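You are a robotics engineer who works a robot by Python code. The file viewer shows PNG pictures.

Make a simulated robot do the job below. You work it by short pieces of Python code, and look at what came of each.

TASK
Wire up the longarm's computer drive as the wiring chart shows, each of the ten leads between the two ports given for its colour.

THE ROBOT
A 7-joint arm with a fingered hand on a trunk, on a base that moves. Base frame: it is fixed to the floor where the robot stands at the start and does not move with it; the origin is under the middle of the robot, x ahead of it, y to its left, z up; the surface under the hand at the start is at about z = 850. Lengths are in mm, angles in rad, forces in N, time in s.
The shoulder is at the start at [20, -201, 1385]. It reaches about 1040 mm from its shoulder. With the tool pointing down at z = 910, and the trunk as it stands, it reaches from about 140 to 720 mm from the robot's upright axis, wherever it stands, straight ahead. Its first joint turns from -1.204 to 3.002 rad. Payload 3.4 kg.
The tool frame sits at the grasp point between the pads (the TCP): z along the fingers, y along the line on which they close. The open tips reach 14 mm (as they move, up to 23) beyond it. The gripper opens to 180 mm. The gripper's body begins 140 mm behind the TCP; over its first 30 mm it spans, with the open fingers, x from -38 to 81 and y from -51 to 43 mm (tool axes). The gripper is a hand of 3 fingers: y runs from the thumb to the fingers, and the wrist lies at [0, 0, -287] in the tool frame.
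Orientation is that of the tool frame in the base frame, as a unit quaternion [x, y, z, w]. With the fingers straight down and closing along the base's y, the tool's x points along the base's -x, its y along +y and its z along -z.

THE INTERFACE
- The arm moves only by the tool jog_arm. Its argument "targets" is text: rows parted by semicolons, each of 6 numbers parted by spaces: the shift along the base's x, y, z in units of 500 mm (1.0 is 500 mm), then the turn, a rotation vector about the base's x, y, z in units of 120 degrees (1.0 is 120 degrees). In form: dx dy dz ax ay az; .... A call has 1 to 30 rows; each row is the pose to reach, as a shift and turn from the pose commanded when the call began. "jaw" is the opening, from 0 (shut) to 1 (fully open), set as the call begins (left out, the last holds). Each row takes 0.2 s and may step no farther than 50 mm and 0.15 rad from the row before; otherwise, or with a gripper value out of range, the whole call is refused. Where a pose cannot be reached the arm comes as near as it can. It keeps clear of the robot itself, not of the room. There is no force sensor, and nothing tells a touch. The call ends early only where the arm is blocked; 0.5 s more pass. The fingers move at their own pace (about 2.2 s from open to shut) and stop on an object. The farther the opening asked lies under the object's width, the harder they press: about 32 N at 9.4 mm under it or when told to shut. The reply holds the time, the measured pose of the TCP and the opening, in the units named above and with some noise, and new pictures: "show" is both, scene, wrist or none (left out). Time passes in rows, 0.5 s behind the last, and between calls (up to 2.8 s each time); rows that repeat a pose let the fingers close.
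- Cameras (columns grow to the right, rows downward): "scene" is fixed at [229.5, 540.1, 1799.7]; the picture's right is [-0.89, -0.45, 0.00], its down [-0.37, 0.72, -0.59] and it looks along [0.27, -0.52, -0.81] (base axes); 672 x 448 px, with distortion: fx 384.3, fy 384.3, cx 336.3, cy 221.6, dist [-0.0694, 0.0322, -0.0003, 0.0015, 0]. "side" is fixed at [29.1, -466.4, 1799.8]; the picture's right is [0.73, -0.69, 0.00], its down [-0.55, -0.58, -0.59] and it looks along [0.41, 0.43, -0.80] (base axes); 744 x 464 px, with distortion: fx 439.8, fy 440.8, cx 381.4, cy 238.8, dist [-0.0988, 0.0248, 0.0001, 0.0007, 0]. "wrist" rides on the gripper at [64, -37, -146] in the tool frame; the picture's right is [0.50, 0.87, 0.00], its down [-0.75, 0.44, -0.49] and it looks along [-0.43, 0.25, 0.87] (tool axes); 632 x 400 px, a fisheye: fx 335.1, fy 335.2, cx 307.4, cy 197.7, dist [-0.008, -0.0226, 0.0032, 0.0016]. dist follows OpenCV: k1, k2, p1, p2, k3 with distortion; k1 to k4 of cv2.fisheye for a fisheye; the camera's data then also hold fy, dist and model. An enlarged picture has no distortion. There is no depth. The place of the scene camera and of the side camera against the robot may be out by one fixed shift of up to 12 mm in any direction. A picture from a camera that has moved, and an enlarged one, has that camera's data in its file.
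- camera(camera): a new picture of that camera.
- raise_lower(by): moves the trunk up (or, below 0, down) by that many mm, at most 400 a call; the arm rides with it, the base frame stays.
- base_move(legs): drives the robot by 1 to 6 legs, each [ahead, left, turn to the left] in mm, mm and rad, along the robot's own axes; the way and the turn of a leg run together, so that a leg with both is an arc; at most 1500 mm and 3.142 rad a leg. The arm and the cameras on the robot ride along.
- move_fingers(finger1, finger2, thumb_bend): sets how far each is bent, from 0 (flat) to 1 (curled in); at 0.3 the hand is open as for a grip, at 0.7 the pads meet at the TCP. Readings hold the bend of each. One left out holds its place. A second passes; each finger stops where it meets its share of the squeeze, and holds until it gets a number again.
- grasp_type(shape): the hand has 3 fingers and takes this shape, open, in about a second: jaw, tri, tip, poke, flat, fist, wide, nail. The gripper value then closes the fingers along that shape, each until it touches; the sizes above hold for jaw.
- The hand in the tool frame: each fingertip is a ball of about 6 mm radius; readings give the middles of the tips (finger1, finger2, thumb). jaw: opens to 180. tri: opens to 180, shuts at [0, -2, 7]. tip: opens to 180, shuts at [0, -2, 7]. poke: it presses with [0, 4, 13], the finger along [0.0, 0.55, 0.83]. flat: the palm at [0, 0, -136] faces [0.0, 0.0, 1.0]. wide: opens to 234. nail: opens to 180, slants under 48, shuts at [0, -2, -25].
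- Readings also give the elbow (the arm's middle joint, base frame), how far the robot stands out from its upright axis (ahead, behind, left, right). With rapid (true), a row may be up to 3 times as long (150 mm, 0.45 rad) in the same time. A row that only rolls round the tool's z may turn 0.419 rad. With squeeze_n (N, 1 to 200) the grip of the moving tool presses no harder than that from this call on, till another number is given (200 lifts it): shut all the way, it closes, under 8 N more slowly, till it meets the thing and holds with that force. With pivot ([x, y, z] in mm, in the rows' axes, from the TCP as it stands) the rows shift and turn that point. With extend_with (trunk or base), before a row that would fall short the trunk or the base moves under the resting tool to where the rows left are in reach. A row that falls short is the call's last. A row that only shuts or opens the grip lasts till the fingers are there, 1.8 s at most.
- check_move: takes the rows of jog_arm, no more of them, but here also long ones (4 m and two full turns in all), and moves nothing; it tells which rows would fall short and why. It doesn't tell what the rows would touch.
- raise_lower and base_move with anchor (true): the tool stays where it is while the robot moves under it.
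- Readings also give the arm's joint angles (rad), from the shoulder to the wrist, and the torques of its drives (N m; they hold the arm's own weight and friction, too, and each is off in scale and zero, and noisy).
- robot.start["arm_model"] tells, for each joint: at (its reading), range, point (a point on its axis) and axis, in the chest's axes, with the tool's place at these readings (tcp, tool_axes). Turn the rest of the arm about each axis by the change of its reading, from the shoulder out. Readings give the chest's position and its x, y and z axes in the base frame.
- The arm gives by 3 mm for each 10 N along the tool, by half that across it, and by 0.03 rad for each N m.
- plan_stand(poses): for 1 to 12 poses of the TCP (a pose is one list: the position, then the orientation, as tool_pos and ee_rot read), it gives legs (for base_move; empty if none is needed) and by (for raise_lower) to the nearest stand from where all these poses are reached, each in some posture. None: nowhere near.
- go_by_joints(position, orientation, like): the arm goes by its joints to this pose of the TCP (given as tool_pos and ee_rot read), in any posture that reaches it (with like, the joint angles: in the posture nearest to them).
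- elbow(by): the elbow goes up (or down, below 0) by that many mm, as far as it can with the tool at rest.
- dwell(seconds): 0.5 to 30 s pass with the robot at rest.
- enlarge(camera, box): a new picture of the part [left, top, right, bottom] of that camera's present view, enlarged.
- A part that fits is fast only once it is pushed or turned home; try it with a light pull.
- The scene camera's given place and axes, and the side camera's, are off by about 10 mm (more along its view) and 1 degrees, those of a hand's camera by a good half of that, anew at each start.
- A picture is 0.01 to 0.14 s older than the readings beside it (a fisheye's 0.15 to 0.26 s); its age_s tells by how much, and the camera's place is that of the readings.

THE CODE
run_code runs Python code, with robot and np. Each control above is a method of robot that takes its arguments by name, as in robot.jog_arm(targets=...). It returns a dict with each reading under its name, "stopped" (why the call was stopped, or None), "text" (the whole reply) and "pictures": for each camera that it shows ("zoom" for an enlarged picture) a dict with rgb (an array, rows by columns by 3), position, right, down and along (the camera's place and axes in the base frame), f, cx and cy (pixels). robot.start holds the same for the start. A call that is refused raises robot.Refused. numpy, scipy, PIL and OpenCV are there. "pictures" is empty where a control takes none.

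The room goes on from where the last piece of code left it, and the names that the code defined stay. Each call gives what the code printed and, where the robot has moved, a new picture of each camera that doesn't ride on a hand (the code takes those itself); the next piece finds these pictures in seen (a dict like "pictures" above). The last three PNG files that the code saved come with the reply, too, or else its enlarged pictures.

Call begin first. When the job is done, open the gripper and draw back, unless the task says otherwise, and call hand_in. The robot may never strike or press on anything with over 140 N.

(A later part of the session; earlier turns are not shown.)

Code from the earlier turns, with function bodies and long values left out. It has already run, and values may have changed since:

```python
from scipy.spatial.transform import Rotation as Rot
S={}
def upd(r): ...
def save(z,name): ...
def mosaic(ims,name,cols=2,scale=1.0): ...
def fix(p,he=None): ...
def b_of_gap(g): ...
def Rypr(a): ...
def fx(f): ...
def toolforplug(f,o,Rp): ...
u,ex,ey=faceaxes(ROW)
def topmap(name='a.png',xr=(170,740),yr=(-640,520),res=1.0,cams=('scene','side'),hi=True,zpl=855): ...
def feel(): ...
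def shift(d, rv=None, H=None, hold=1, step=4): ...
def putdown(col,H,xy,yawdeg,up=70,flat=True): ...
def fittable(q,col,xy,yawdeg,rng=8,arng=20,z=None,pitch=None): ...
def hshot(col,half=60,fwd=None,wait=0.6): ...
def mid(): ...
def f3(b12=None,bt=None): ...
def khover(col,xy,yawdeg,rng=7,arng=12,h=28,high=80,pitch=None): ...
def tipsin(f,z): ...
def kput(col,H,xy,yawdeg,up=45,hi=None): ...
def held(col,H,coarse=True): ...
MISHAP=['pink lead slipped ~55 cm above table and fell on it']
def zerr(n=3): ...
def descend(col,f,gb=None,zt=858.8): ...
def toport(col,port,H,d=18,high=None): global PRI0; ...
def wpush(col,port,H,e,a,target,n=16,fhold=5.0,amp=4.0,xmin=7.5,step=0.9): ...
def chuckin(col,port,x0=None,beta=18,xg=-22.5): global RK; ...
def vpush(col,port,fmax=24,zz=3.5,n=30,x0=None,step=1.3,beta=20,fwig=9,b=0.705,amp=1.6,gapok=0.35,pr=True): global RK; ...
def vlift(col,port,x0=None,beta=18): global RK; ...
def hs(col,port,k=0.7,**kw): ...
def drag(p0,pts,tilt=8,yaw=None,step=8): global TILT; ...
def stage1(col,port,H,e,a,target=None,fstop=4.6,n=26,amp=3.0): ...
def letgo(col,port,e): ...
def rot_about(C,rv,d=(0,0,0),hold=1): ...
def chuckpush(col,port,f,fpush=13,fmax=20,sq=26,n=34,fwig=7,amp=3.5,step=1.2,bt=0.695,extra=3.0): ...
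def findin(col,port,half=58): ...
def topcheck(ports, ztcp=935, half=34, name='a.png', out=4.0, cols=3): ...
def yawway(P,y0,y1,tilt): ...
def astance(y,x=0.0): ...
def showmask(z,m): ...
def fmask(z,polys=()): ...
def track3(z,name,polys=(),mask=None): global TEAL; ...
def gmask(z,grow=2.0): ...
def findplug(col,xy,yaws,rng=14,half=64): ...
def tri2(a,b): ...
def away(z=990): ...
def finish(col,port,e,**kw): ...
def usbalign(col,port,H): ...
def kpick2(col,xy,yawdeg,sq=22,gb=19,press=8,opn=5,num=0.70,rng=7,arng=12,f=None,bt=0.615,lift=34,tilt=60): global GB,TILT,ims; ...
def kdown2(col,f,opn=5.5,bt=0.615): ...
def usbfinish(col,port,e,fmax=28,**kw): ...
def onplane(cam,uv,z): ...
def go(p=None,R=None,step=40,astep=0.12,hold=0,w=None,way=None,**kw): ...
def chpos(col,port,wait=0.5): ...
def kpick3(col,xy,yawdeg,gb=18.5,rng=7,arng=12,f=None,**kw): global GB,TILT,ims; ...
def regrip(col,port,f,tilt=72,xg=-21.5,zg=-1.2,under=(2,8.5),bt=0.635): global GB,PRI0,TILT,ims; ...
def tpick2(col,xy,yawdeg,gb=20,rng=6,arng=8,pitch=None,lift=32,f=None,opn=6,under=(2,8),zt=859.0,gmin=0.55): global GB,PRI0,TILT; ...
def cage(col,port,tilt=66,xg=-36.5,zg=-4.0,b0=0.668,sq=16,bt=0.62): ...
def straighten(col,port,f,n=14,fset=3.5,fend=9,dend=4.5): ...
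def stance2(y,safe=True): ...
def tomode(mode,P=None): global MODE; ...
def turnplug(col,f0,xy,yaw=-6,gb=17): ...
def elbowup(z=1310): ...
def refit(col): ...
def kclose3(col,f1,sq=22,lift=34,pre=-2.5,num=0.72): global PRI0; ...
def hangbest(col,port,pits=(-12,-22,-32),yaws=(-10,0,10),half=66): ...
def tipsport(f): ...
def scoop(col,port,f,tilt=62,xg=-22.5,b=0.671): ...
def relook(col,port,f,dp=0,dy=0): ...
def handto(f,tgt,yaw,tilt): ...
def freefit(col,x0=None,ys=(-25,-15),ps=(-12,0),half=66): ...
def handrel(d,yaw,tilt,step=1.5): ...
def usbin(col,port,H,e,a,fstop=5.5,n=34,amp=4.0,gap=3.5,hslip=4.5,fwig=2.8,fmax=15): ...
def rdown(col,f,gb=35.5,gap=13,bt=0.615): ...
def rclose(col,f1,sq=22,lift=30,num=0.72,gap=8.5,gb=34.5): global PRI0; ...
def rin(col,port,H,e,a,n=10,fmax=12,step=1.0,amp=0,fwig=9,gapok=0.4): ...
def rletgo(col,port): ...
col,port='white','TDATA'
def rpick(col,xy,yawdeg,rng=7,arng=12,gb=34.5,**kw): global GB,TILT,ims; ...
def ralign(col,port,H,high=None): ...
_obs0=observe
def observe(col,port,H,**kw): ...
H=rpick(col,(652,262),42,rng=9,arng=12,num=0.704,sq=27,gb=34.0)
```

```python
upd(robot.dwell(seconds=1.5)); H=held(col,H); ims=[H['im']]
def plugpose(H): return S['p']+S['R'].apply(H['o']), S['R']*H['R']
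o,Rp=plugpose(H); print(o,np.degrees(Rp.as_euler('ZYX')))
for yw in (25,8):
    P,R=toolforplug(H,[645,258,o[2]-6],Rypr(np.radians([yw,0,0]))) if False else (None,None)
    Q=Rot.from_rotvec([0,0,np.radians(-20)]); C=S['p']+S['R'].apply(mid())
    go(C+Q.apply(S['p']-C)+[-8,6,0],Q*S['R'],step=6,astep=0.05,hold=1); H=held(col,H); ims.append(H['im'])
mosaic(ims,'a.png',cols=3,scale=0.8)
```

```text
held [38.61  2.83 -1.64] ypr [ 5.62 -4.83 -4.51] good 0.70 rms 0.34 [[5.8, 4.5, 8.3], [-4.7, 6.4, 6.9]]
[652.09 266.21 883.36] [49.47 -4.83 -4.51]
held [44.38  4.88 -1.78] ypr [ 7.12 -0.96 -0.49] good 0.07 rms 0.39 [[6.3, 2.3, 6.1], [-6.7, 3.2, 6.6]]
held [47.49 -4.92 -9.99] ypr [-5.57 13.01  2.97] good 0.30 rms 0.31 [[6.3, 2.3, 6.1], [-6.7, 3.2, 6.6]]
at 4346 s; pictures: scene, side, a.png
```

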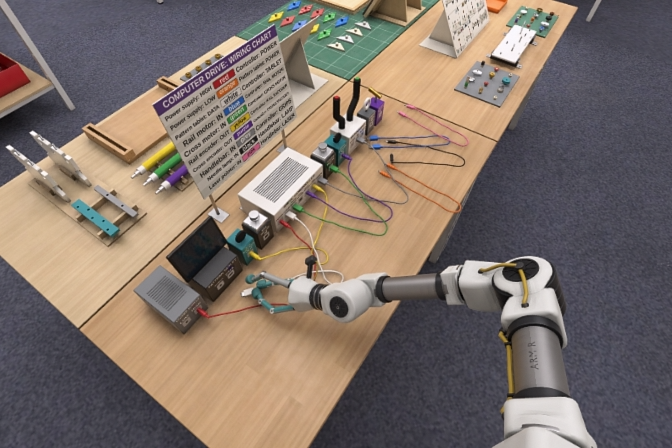

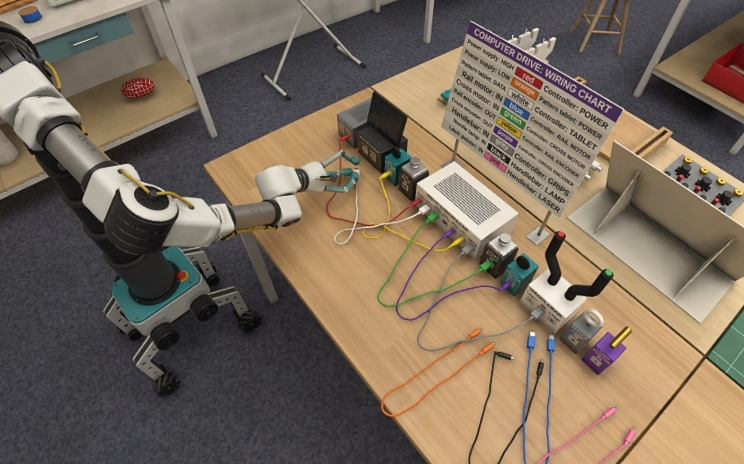

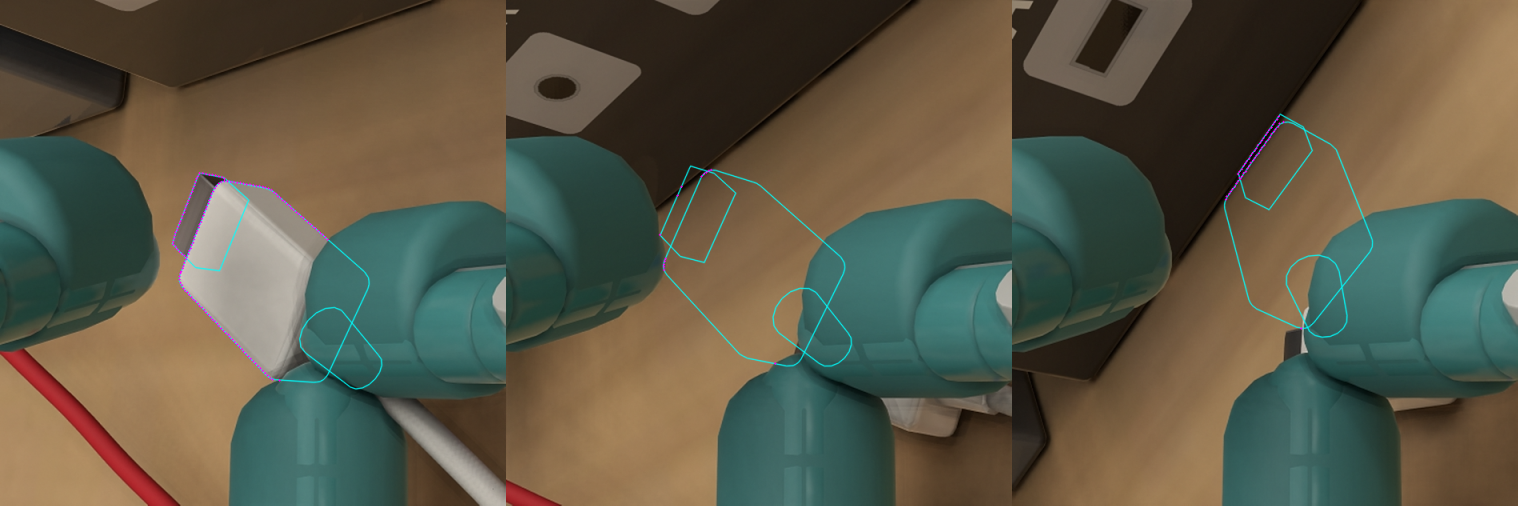

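```python
MISHAP.append('second white plug fell ~3 cm again')
f3(0.56,0.56); go(S['p']+[-10,0,45],step=15,hold=1)
f=findplug(col,(648,266),(30,54,78),rng=12); print(fx(f)); save(f['im'],'b.png'); print(S['last']['elbow'],S['last']['joint angles'])
```

```text
[645.51 273.35 856.03] ypr [48.58  0.14  0.06] good 0.93 rms 0.44
[61.3, 149.2, 1279.9] [0.211, 1.414, -0.922, 1.648, -0.974, -0.223, -0.757]
at 4350 s; pictures: scene, side, b.png
```

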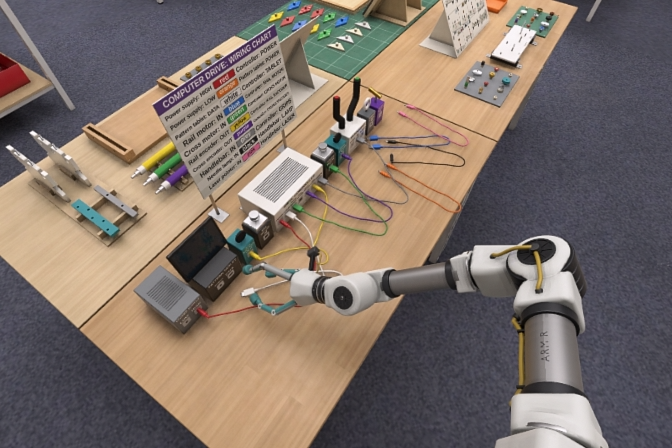

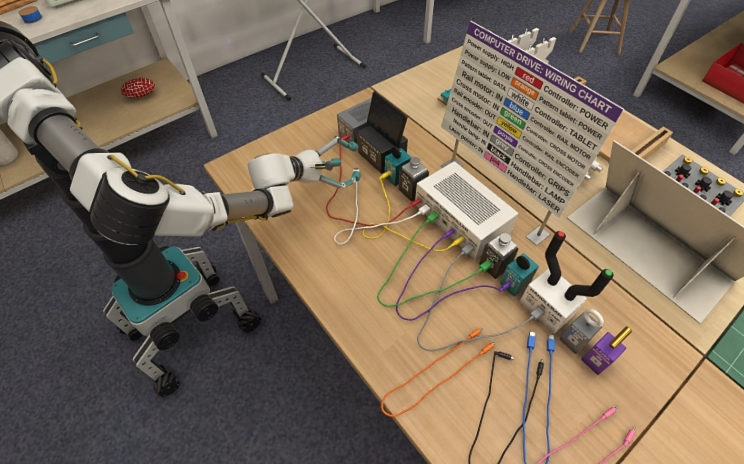

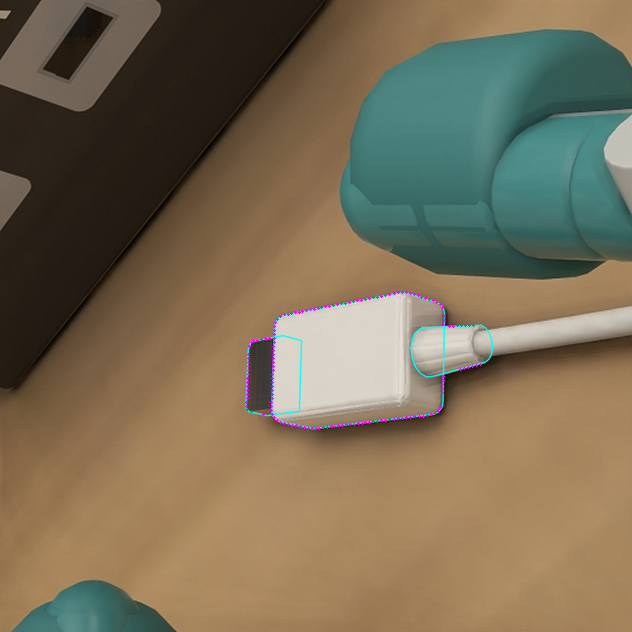

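```python
S['gw']=7.0; GB=35.5; TILT=np.radians(40); ims=[]
f=khover(col,f['o'][:2],np.degrees(f['x'][3]),rng=4,arng=4)
f1=rdown(col,f,gap=12); ims.append(f1['im']); GB=34.0
go(hold=1,squeeze_n=40)
def look_tips(col,f1):
    p,z=hshot(col); f2=fittable(fix(z),col,f1['o'][:2],np.degrees(f1['x'][3]),rng=3,arng=4,z=f1['o'][2]); t=tipsin(f2,z)[:2]; print('tips',np.round(t,1).tolist(),S['last']['fingertips'][:2],'g %.2f'%f2['good'],np.round(feel(),1)); return f2,t
def touchdown(n=6,F0=1.5,back=0.6):
    for k in range(n):
        go(S['p']+[0,0,-0.7],hold=1); F=feel(); print('%.1f'%F[2],end=' ')
        if F[2]<-F0: break
    go(S['p']+[0,0,back],hold=1)
f3(b_of_gap(8)); touchdown(); f2,t=look_tips(col,f1); ims.append(f2['im'])
mosaic(ims,'a.png',cols=2,scale=0.9)
```

```text
hover [643.67 271.41 856.02] ypr [48.44  0.12 -0.01] good 0.86 rms 0.35 sync [-0.51 -0.1  -0.1 ] elbow [159.3, 211.3, 1182.7]
down [644.52 272.47 856.01] ypr [48.35  0.05  0.04] good 0.73 rms 0.40 [[-39.5, -12.9, 1.3], [-37.9, 13.7, 1.3]]  -1.1 -3.6
-0.6 -1.1 -1.6 tips [[-36.0, -12.1, 1.9], [-36.6, 10.9, 1.9]] [[11.9, 5.5, 7.2], [-11.1, 5.9, 6.8]] g 0.67 [ 0.2  0.5 -0.7]
at 4372 s; pictures: scene, side, a.png
```

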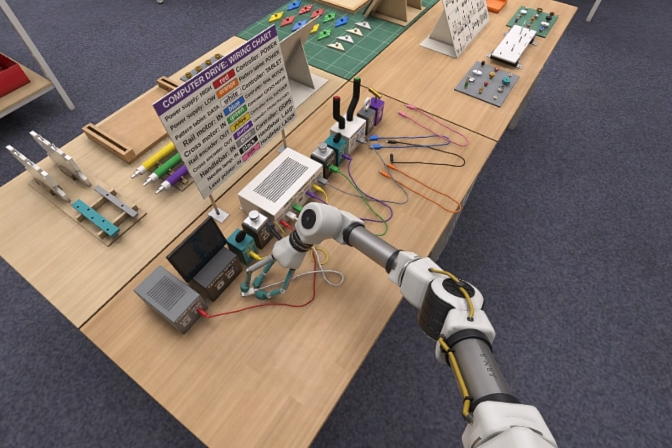

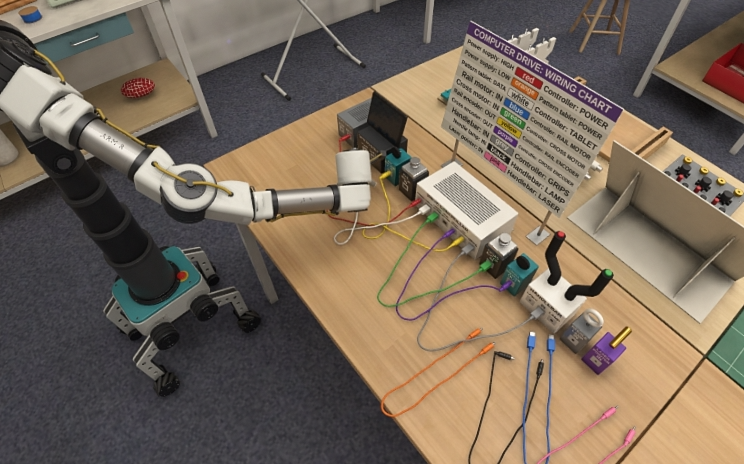

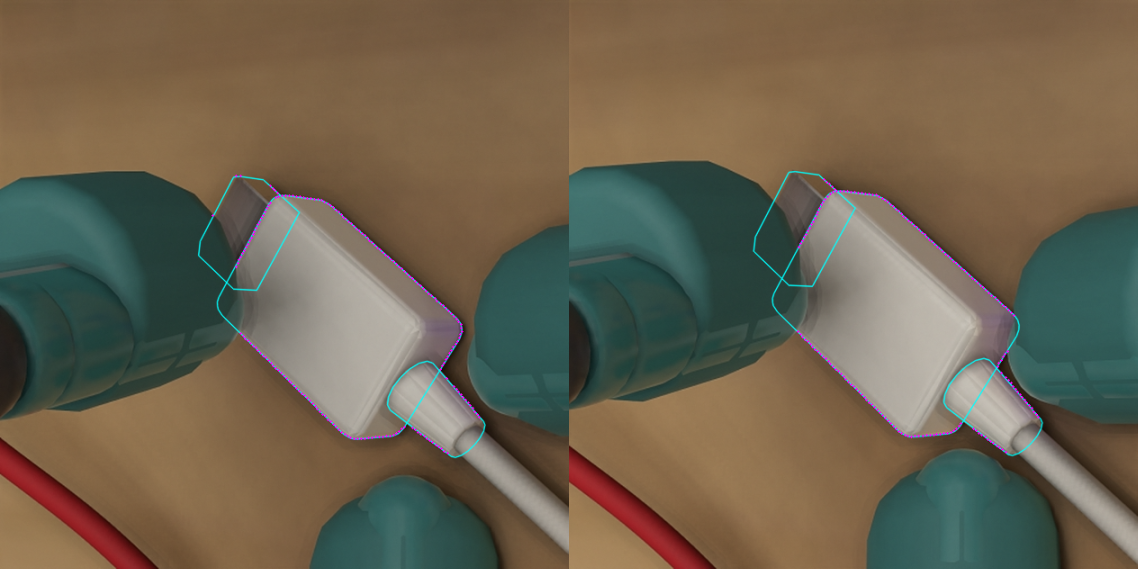

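```python
f3(0.64); go(S['p']+[0,0,45],step=12,hold=1); f3(0.55); f3(None,1.0); upd(robot.dwell(seconds=0.8)); print(S['last']['fingertips'])
ims=[]; GB=35.5
f1=rdown(col,f2,gap=12,bt=1.0); ims.append(f1['im']); GB=34.0
f3(b_of_gap(7)); touchdown(); f2,t=look_tips(col,f1); ims.append(f2['im'])
mosaic(ims,'a.png',cols=2,scale=0.9)
```

```text
[[34.8, 19.6, 7.4], [-34.0, 20.0, 7.2], [0.1, 52.8, -38.0]]
down [645.42 274.24 856.02] ypr [48.72  0.17 -0.03] good 0.85 rms 0.57 [[-38.9, -13.5, 2.6], [-36.3, 14.3, 2.3]]  -1.9 -3.5
-0.7 -0.9 -4.6 tips [[-38.3, -11.9, 2.9], [-38.0, 12.6, 2.1]] [[13.3, 6.8, 6.7], [-11.2, 7.7, 7.0]] g 0.84 [-0.1 -0.4 -3.9]
at 4393 s; pictures: scene, side, a.png
```

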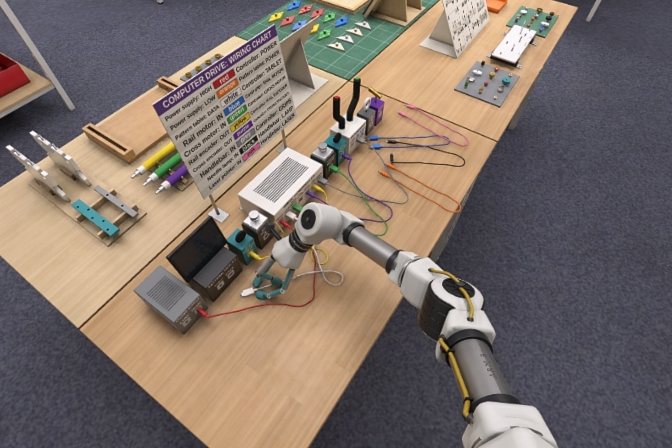

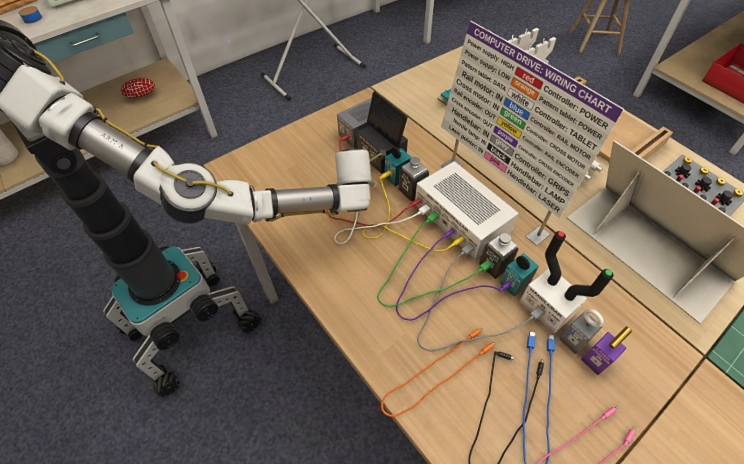

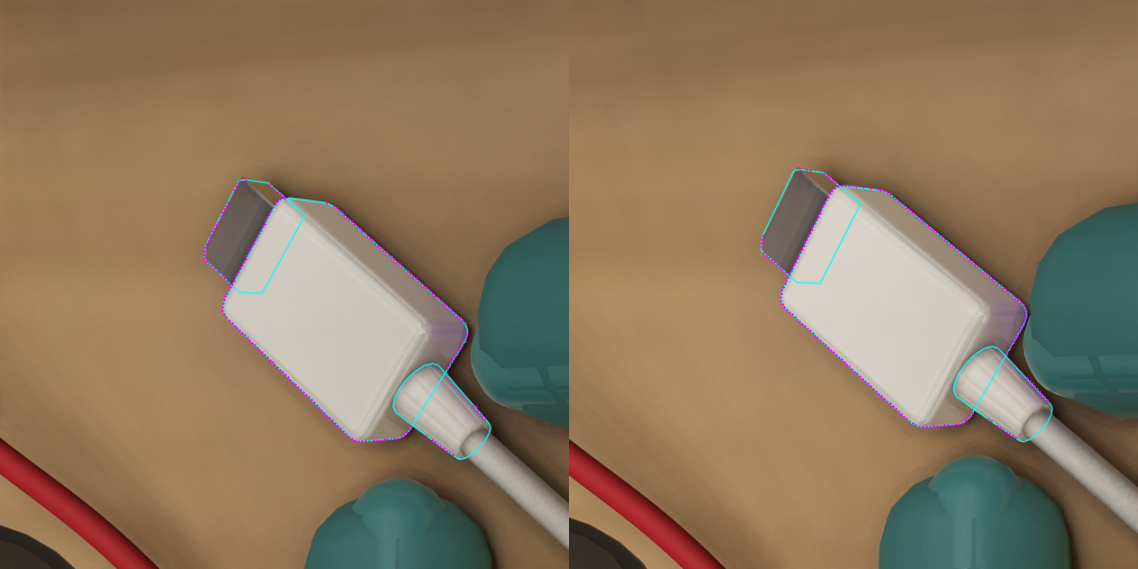

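```python
f3(0.64); go(S['p']+[0,0,55],step=12,hold=1); f3(0.55); f3(None,0.56); upd(robot.dwell(seconds=0.8)); print(S['last']['fingertips'])
ims=[]; GB=35.5; TILT=np.radians(50)
f=khover(col,f2['o'][:2],np.degrees(f2['x'][3]),rng=4,arng=4,high=60)
f1=rdown(col,f,gb=34.5,gap=12,bt=0.60); ims.append(f1['im']); GB=34.0
go(S['p']+[0,0,0.8],hold=1)
f3(b_of_gap(6)); f2,t=look_tips(col,f1); touchdown(); f2,t=look_tips(col,f1); ims.append(f2['im'])
mosaic(ims,'a.png',cols=2,scale=0.9)
```

```text
[[34.5, 19.9, 6.5], [-34.9, 20.1, 7.8], [-0.5, -37.5, 8.0]]
hover [644.47 273.09 856.02] ypr [50.5   0.16  0.01] good 0.85 rms 0.38 sync [0.62 0.65 0.94] elbow [159.6, 223.6, 1164.1]
down [645.49 273.52 856.02] ypr [50.47  0.26  0.03] good 0.84 rms 0.43 [[-38.4, -13.3, 2.1], [-37.5, 12.6, 1.6]]  -3.9
tips [[-35.8, -8.0, 2.8], [-34.5, 12.6, 2.8]] [[9.5, 6.6, 6.7], [-11.1, 5.7, 7.8]] g 0.55 [ 1.   1.2 -1.1]
-0.4 -1.1 -0.8 -1.0 -1.2 -2.7 tips [[-34.1, -8.1, 1.4], [-35.7, 9.2, 1.5]] [[8.8, 4.0, 7.9], [-8.5, 5.0, 6.6]] g 0.57 [ 1.3  1.7 -2. ]
at 4421 s; pictures: scene, side, a.png
```

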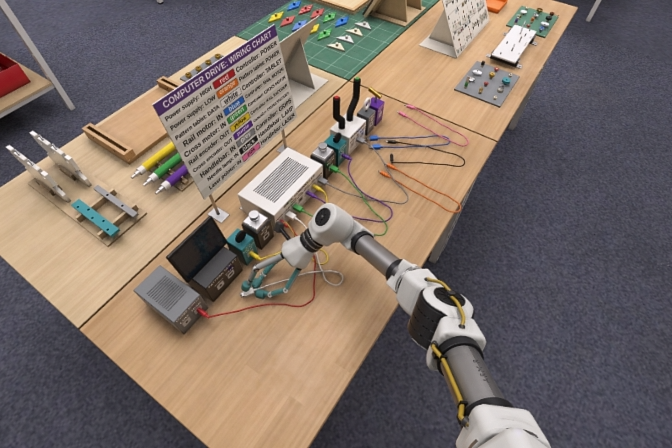

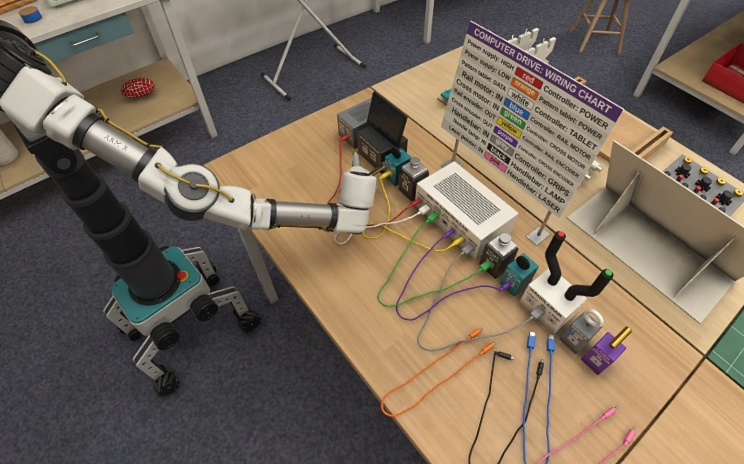

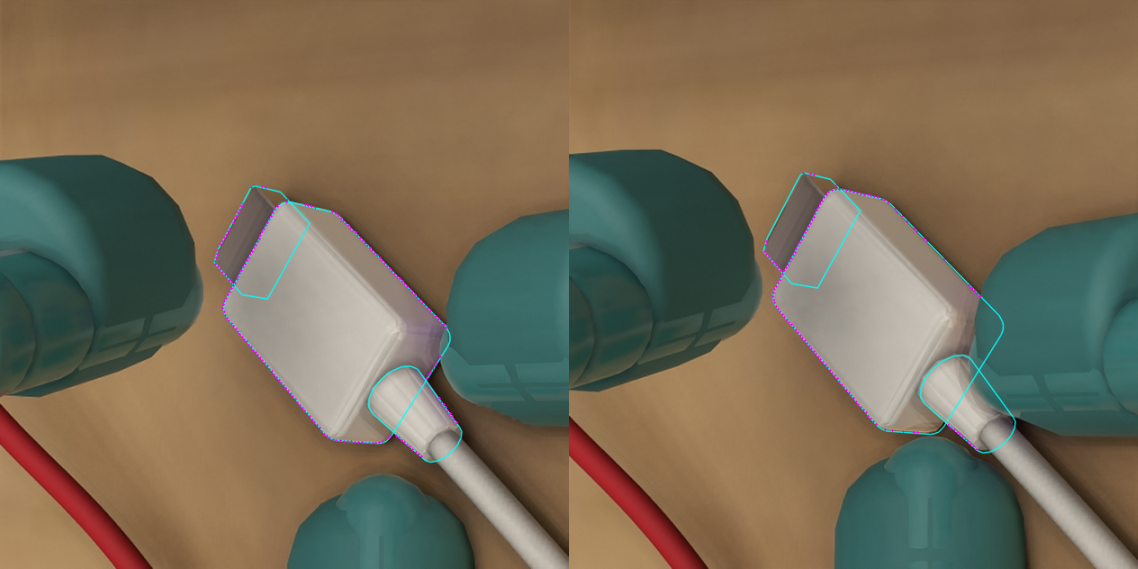

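```python
ims=[]
f3(b_of_gap(2.0)); f2,t=look_tips(col,f2); touchdown(n=4); f2,t=look_tips(col,f2); ims.append(f2['im'])
f3(b_of_gap(-1.5)); f2,t=look_tips(col,f2); ims.append(f2['im'])
mosaic(ims,'a.png',cols=2,scale=0.9)
```

```text
tips [[-35.7, -12.6, 1.3], [-39.8, 2.0, 0.8]] [[5.6, 5.6, 7.0], [-9.4, 7.5, 5.6]] g 0.10 [ 0.4  0.9 -1.8]
-2.8 tips [[-38.6, -14.9, 1.1], [-44.2, -0.8, 0.6]] [[5.6, 5.6, 7.0], [-9.4, 7.5, 5.6]] g 0.10 [ 1.   1.9 -2.7]
tips [[-40.2, -9.4, 3.0], [-39.1, 0.8, 4.2]] [[4.6, 4.0, 7.5], [-5.4, 1.4, 8.7]] g 0.17 [-0.5  1.  -4.2]
at 4426 s; pictures: scene, side, a.png
```

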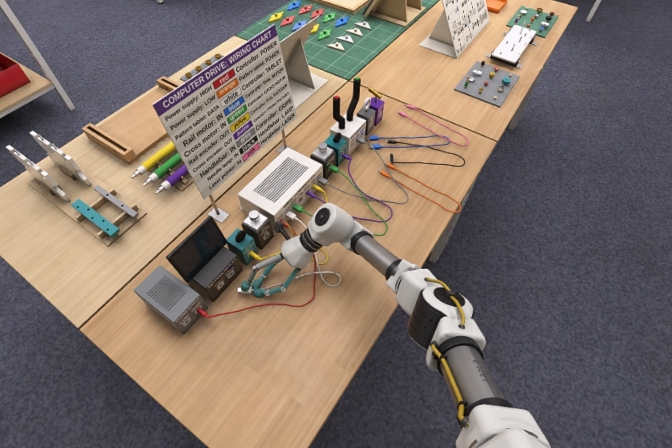

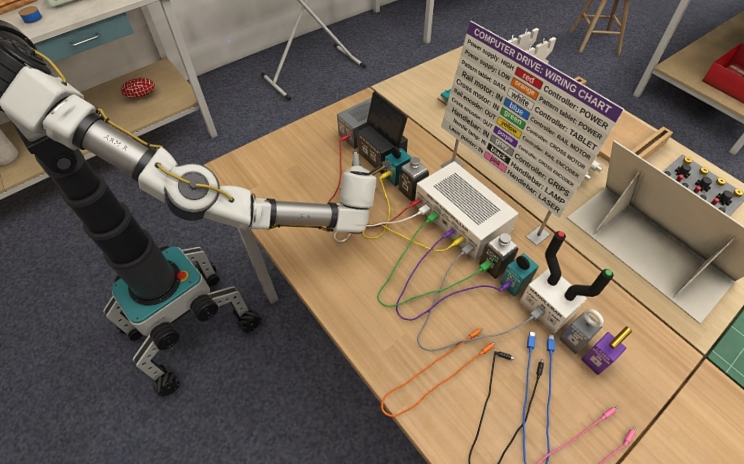

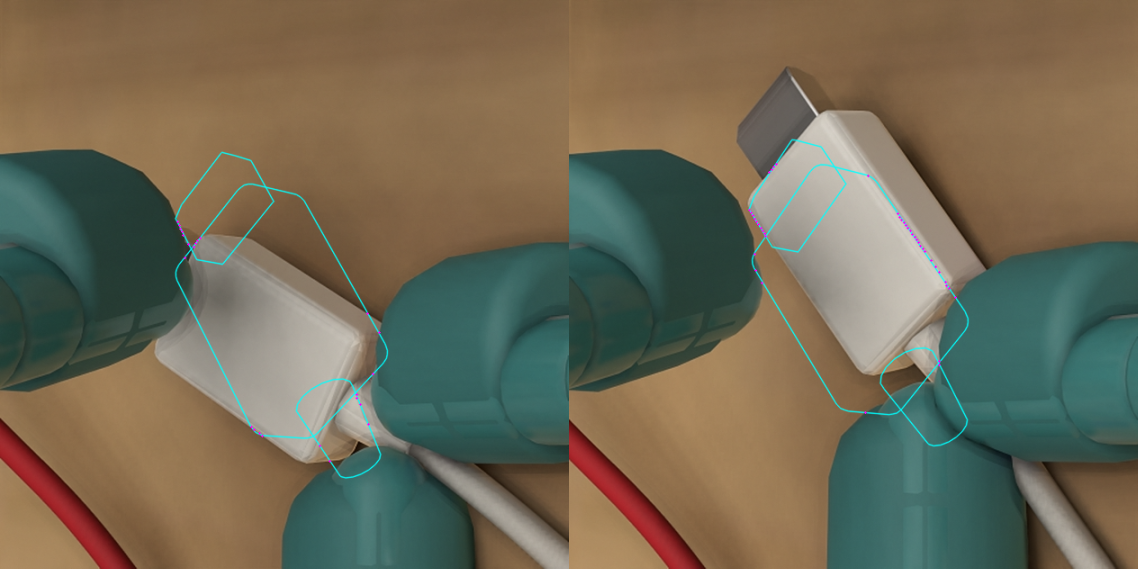

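```python
f3(0.63); go(S['p']+[0,0,45],step=12,hold=1); f3(0.56,0.56)
f=findplug(col,(649,277),(25,49,70),rng=12); print(fx(f)); save(f['im'],'b.png')
```

```text
[656.53 272.37 856.02] ypr [42.28  0.16 -0.01] good 0.88 rms 0.37
at 4430 s; pictures: scene, side, b.png
```

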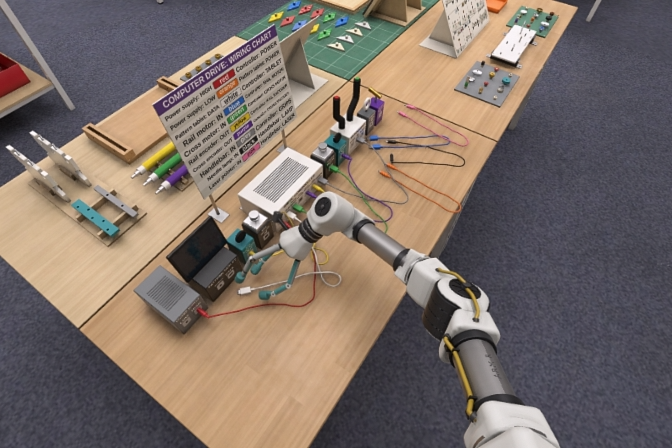

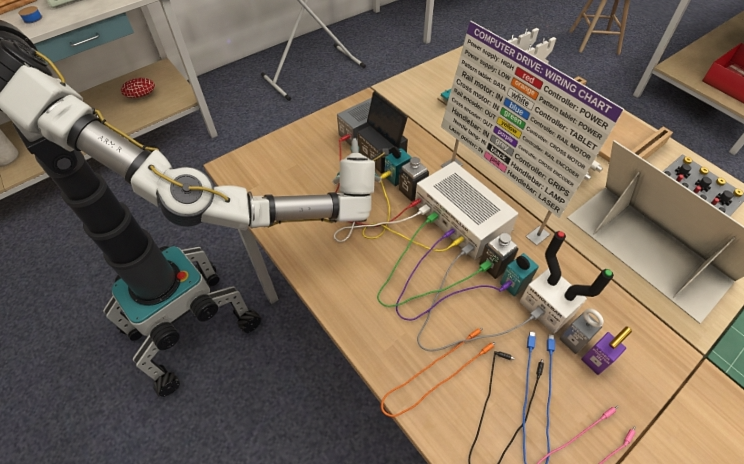

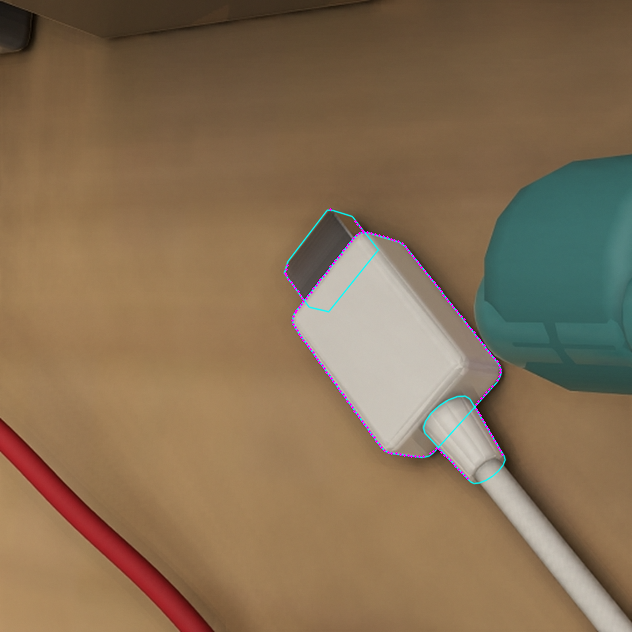

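```python
H=kpick3(col,f['o'][:2],np.degrees(f['x'][3]),gb=20,rng=4,arng=4,sq=27,num=0.74)
```

```text
hover [657.19 274.41 856.04] ypr [42.29  0.   -0.01] good 0.81 rms 0.62 sync [-0.79 -0.09 -0.4 ] elbow [135.1, 238.1, 1131.9]
down [655.59 273.86 856.05] ypr [42.47  0.34  0.02] good 0.83 rms 0.42 [[-21.1, -19.1, 1.0], [-20.7, 18.2, 1.7]]  -2.1 -5.6
[[18.6, 9.6, 7.2], [-17.0, 10.1, 6.7]] [ 0.7  1.1 -0.6] -0.6 -0.4 -0.8 -3.0 tips [[-23.8, -17.7, 1.9], [-20.8, 16.0, 1.3]] g 0.80 [ 0.4  0.7 -3.2]
[[15.2, 3.9, 4.5], [-11.4, 3.9, 6.8]] [ 0.4  0.5 -0.2]
[[15.0, 4.3, 5.8], [-11.4, 3.9, 6.8]]
held [22.61  0.45  2.79] ypr [ 7.04  0.47 -4.73] good 0.72 rms 0.38 tips in plug [[-23.2, -12.8, 0.3], [-18.9, 13.2, 2.3]] [[15.0, 4.3, 5.8], [-11.4, 3.9, 6.8]]
at 4455 s; pictures: scene, side, a.png
```

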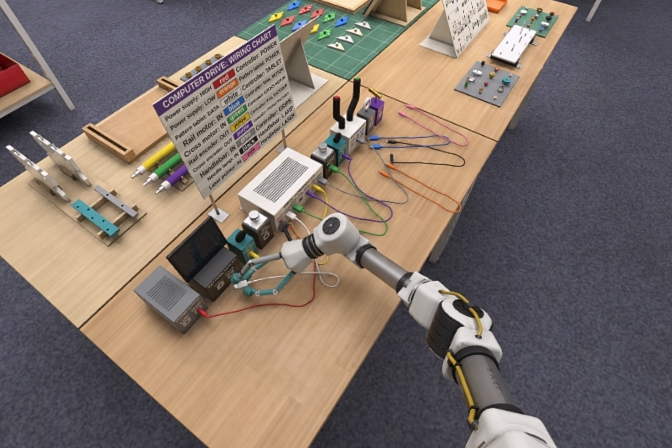

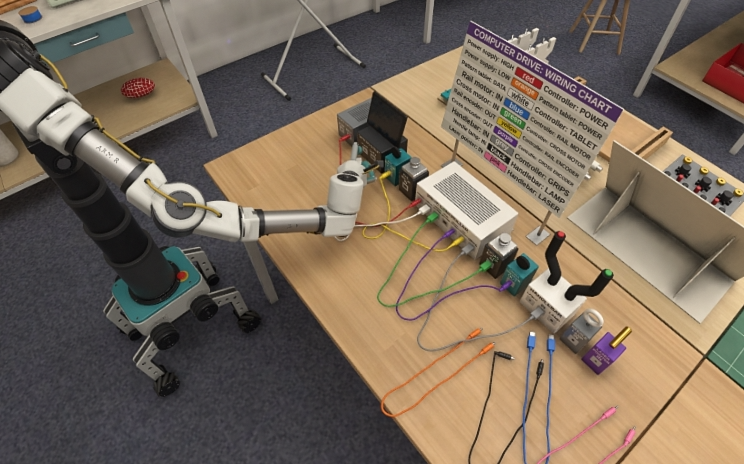

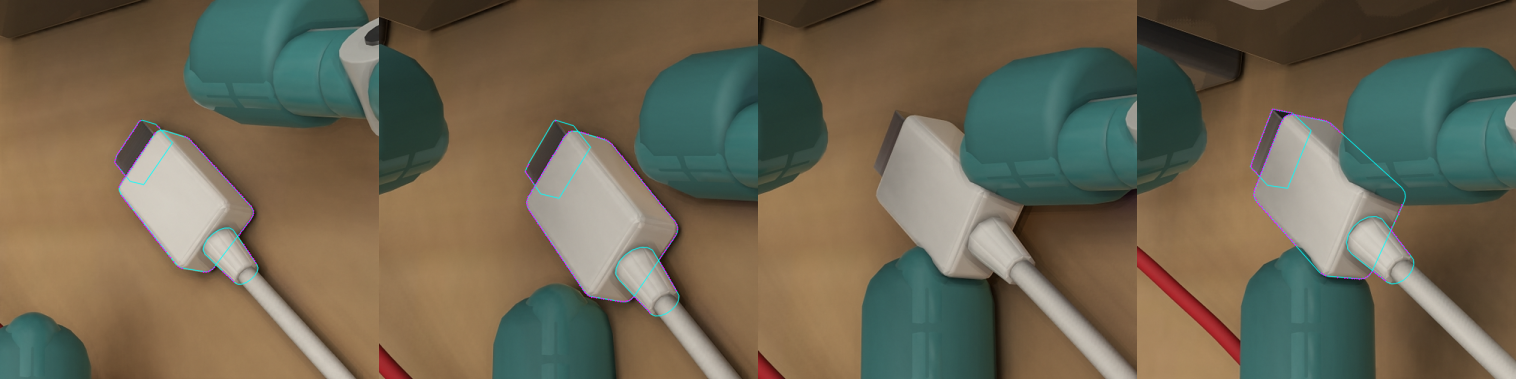

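```python
kput(col,H,(632,240),-6,up=45,hi=25); elbowup()
H=kpick3(col,(632,240),-6,gb=20,rng=6,arng=8,sq=27,num=0.74)
```

```text
hover [636.36 245.09 856.03] ypr [ 1.57 -0.01 -0.  ] good 0.08 rms 0.42 sync [ 0.21 -0.25  0.5 ] elbow [128.1, 158.7, 1298.4]
Traceback (most recent call last):
  File "code310", line 2, in <module>
    H=kpick3(col,(632,240),-6,gb=20,rng=6,arng=8,sq=27,num=0.74)
  File "code233", line 22, in kpick3
    if f['good']<0.5: save(f['im'],'a.png'); raise Exception('poor fit')
                                             ^^^^^^^^^^^^^^^^^^^^^^^^^^^
Exception: poor fit
at 4476 s; pictures: scene, side, a.png
```

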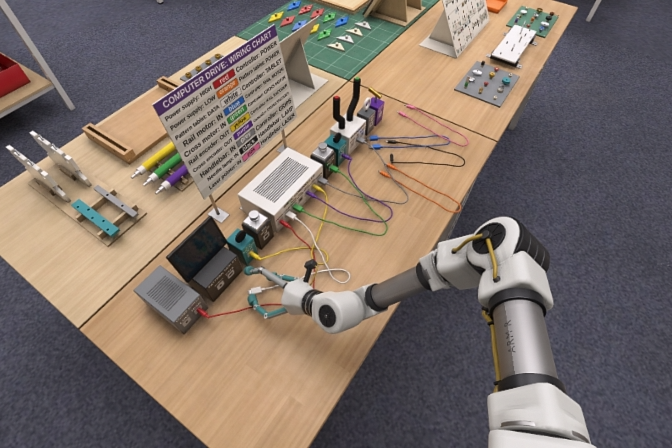

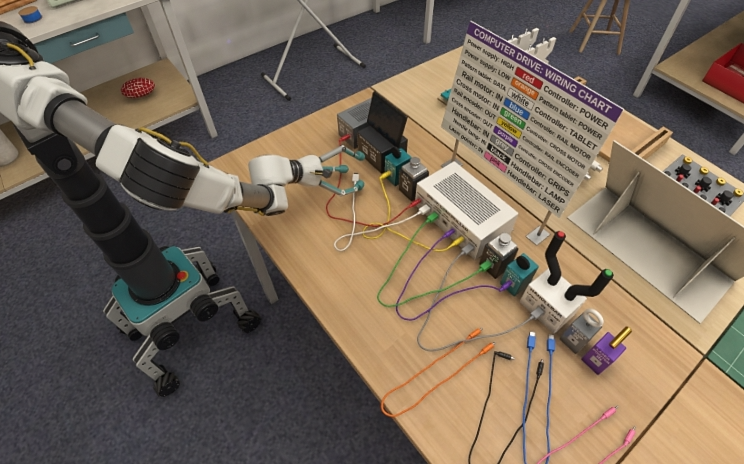

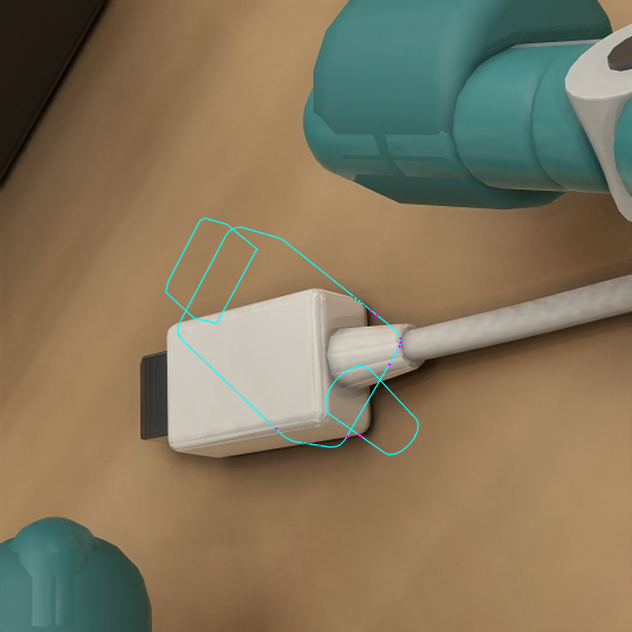

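```python
MISHAP.append('second white plug left the pinch a third time (~3 cm)')
f=findplug(col,(625,258),(25,49),rng=12); print(fx(f))
assert f['good']>0.6
H=tpick2(col,f['o'][:2],np.degrees(f['x'][3]),gb=17,under=(5,),lift=20)
putdown(col,H,(640,232),-6,up=45); go(hold=1,squeeze_n=20); f=findplug(col,(640,232),(-21,9),rng=10); print('laid',fx(f)); save(f['im'],'b.png')
```

```text
[632.02 260.33 856.04] ypr [42.64  0.01  0.08] good 0.67 rms 0.48
hover [631.68 258.76 856.03] ypr [42.53  0.21  0.04] good 0.91 rms 0.44 sync [-0.26 -0.26 -0.25] elbow [184.1, 174.4, 1322.7]
zerr [-1.2  1.   0.2]
down [632.06 259.08 856.03] ypr [42.43  0.36 -0.02] good 0.82 rms 0.46 [[-16.6, 19.9, 2.9], [-15.6, -19.0, 3.6]] [-0.3 -0.   0.7]
5 [[14.6, 6.6, 7.6], [-14.8, 7.4, 7.4]] [ 0.1 -0.2 -0.7]
held [15.2   0.36 -2.59] ypr [-0.32  1.3   0.61] good 0.69 rms 0.37 [ 0.4 -2.2] balls [-1.4 -0.5 -0.7] [[13.8, 6.7, 6.3], [-14.8, 7.4, 7.4]] [0.66, 0.66]
laid [642.57 239.34 856.03] ypr [16.32  0.    0.  ] good 0.13 rms 0.52
at 4514 s; pictures: scene, side, a.png, b.png
```

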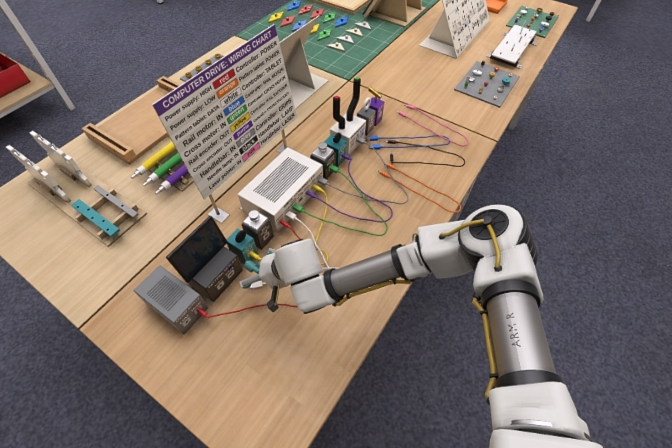

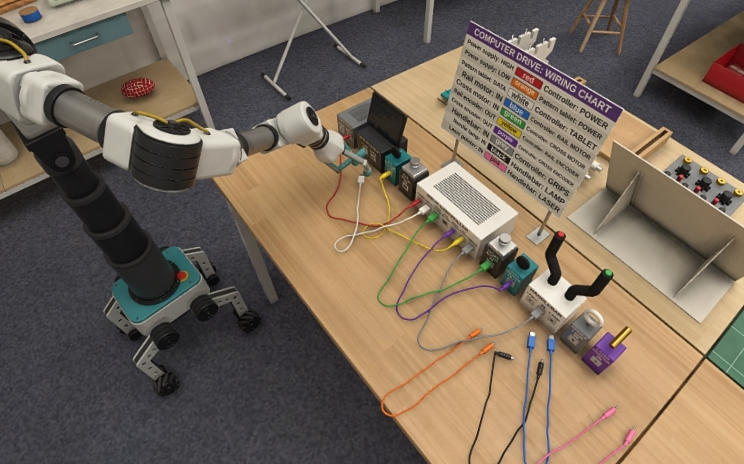

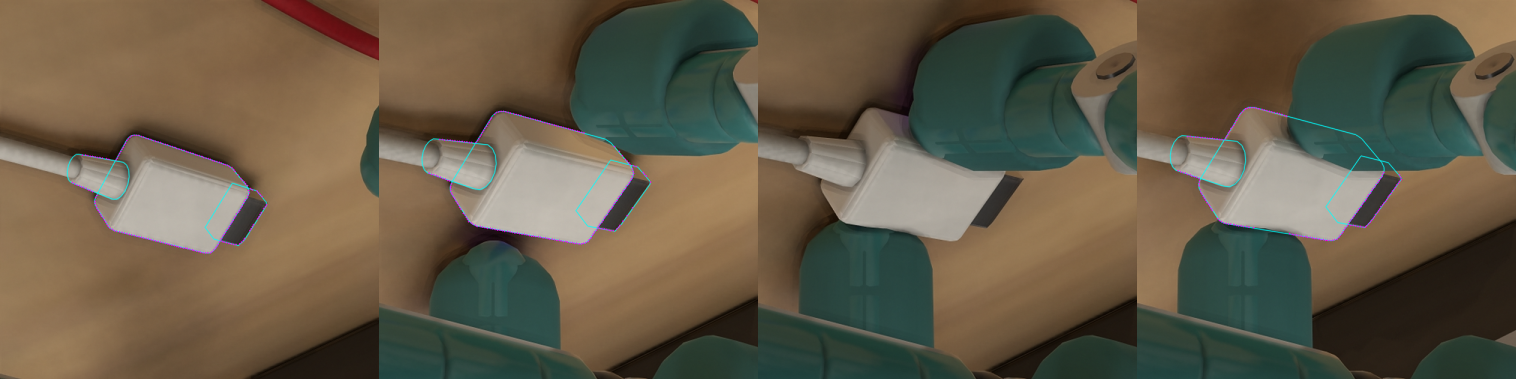

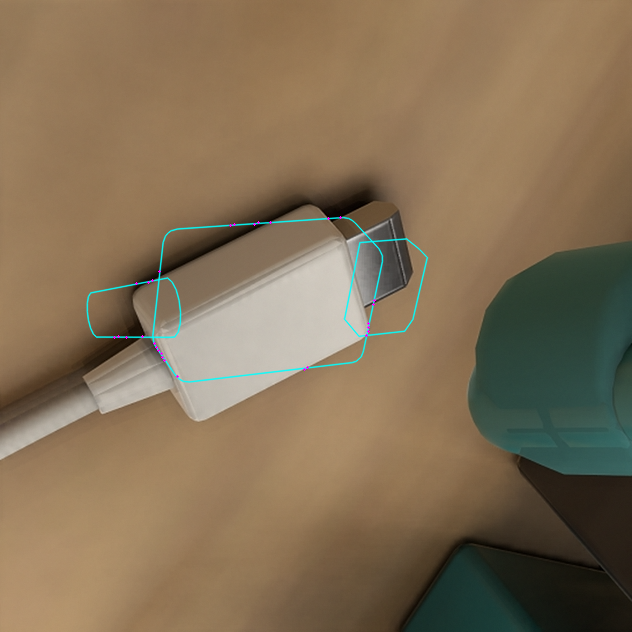

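```python
go(np.r_[520,330,1020.],step=25,hold=1)
topmap('a.png',(380,730),(-30,330),0.4)
```

```text
at 4516 s; pictures: scene, side, a.png
```

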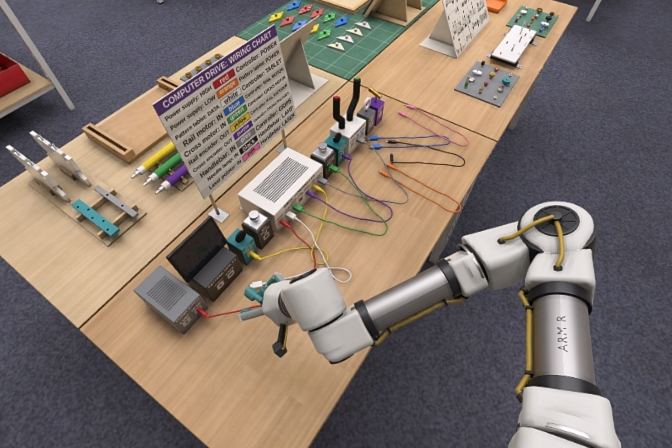

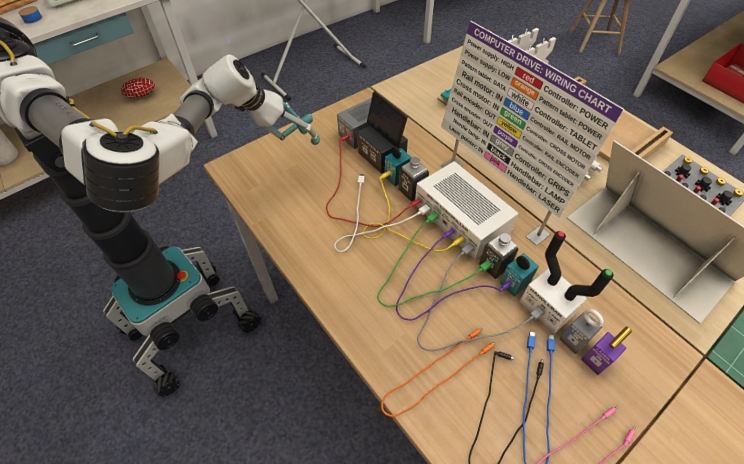

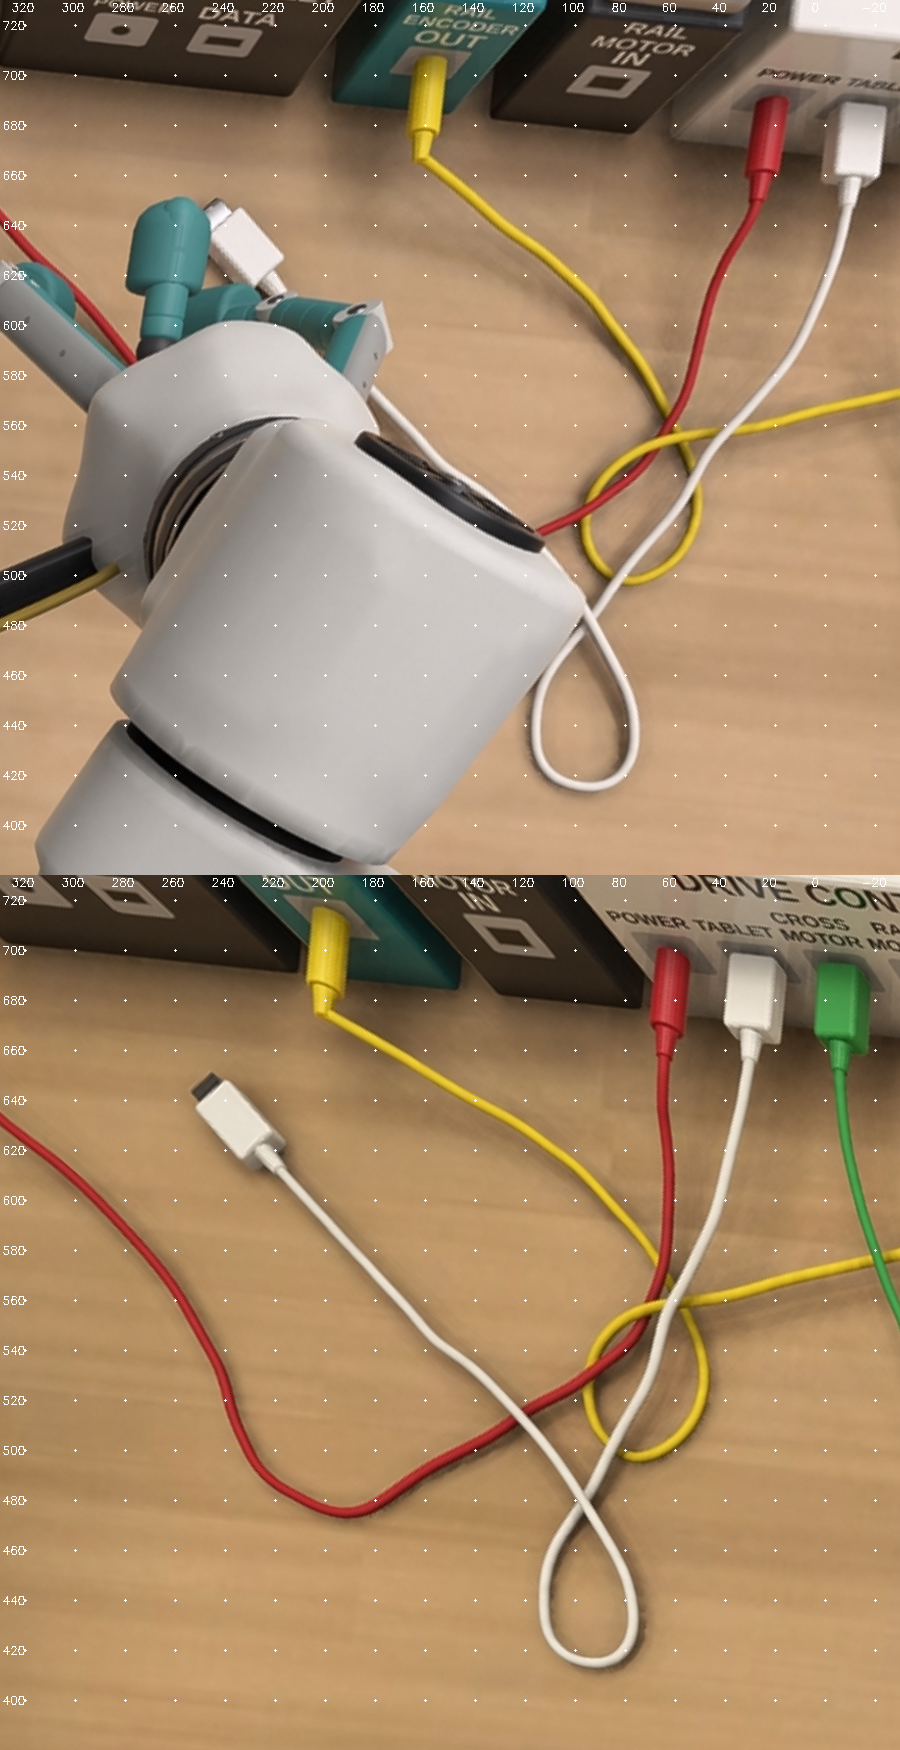

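```python
H=tpick2(col,(641,243),43,gb=17,under=(5,),lift=16,rng=8,arng=12); ims=[H['im']]
for k in range(3):
    Q=Rot.from_rotvec([0,0,np.radians(-16.3)]); C=S['p']+S['R'].apply(mid())
    go(C+Q.apply(S['p']-C)+[-3,0,0],Q*S['R'],step=6,astep=0.05,hold=1); H=held(col,H); ims.append(H['im'])
    if H['good']<0.3: break
mosaic(ims,'a.png',cols=4,scale=0.6)
```

```text
hover [638.9  243.92 856.04] ypr [41.1   0.17  0.05] good 0.88 rms 0.59 sync [0.03 0.38 0.11] elbow [191.3, 183.1, 1315.9]
zerr [-0.5  0.   0.1]
down [640.4  243.57 856.06] ypr [41.14  0.18 -0.03] good 0.63 rms 0.53 [[-15.2, 19.7, 5.3], [-14.7, -17.5, 3.9]] [-0.7 -0.7  1.3]
5 [[13.0, 8.3, 7.3], [-13.4, 6.8, 8.0]] [-0.5 -0.6 -0.3]
held [15.15 -1.02 -3.5 ] ypr [-3.66  1.18 -0.54] good 0.69 rms 0.32 [-0.1 -3.2] balls [-0.7 -0.4 -1.8] [[12.6, 7.4, 8.4], [-13.4, 6.8, 8.0]] [0.66, 0.66]
held [15.13 -0.91 -3.42] ypr [-3.2   0.92 -0.58] good 0.70 rms 0.36 [[12.6, 7.4, 8.4], [-13.4, 6.8, 8.0]]
held [15.06 -0.82 -3.29] ypr [-2.91  0.65 -0.6 ] good 0.70 rms 0.35 [[12.6, 7.4, 8.4], [-13.4, 6.8, 8.0]]
held [15.04 -0.67 -3.26] ypr [-2.46  0.44 -0.69] good 0.71 rms 0.35 [[12.6, 7.4, 8.4], [-13.4, 6.8, 8.0]]
at 4542 s; pictures: scene, side, a.png
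```

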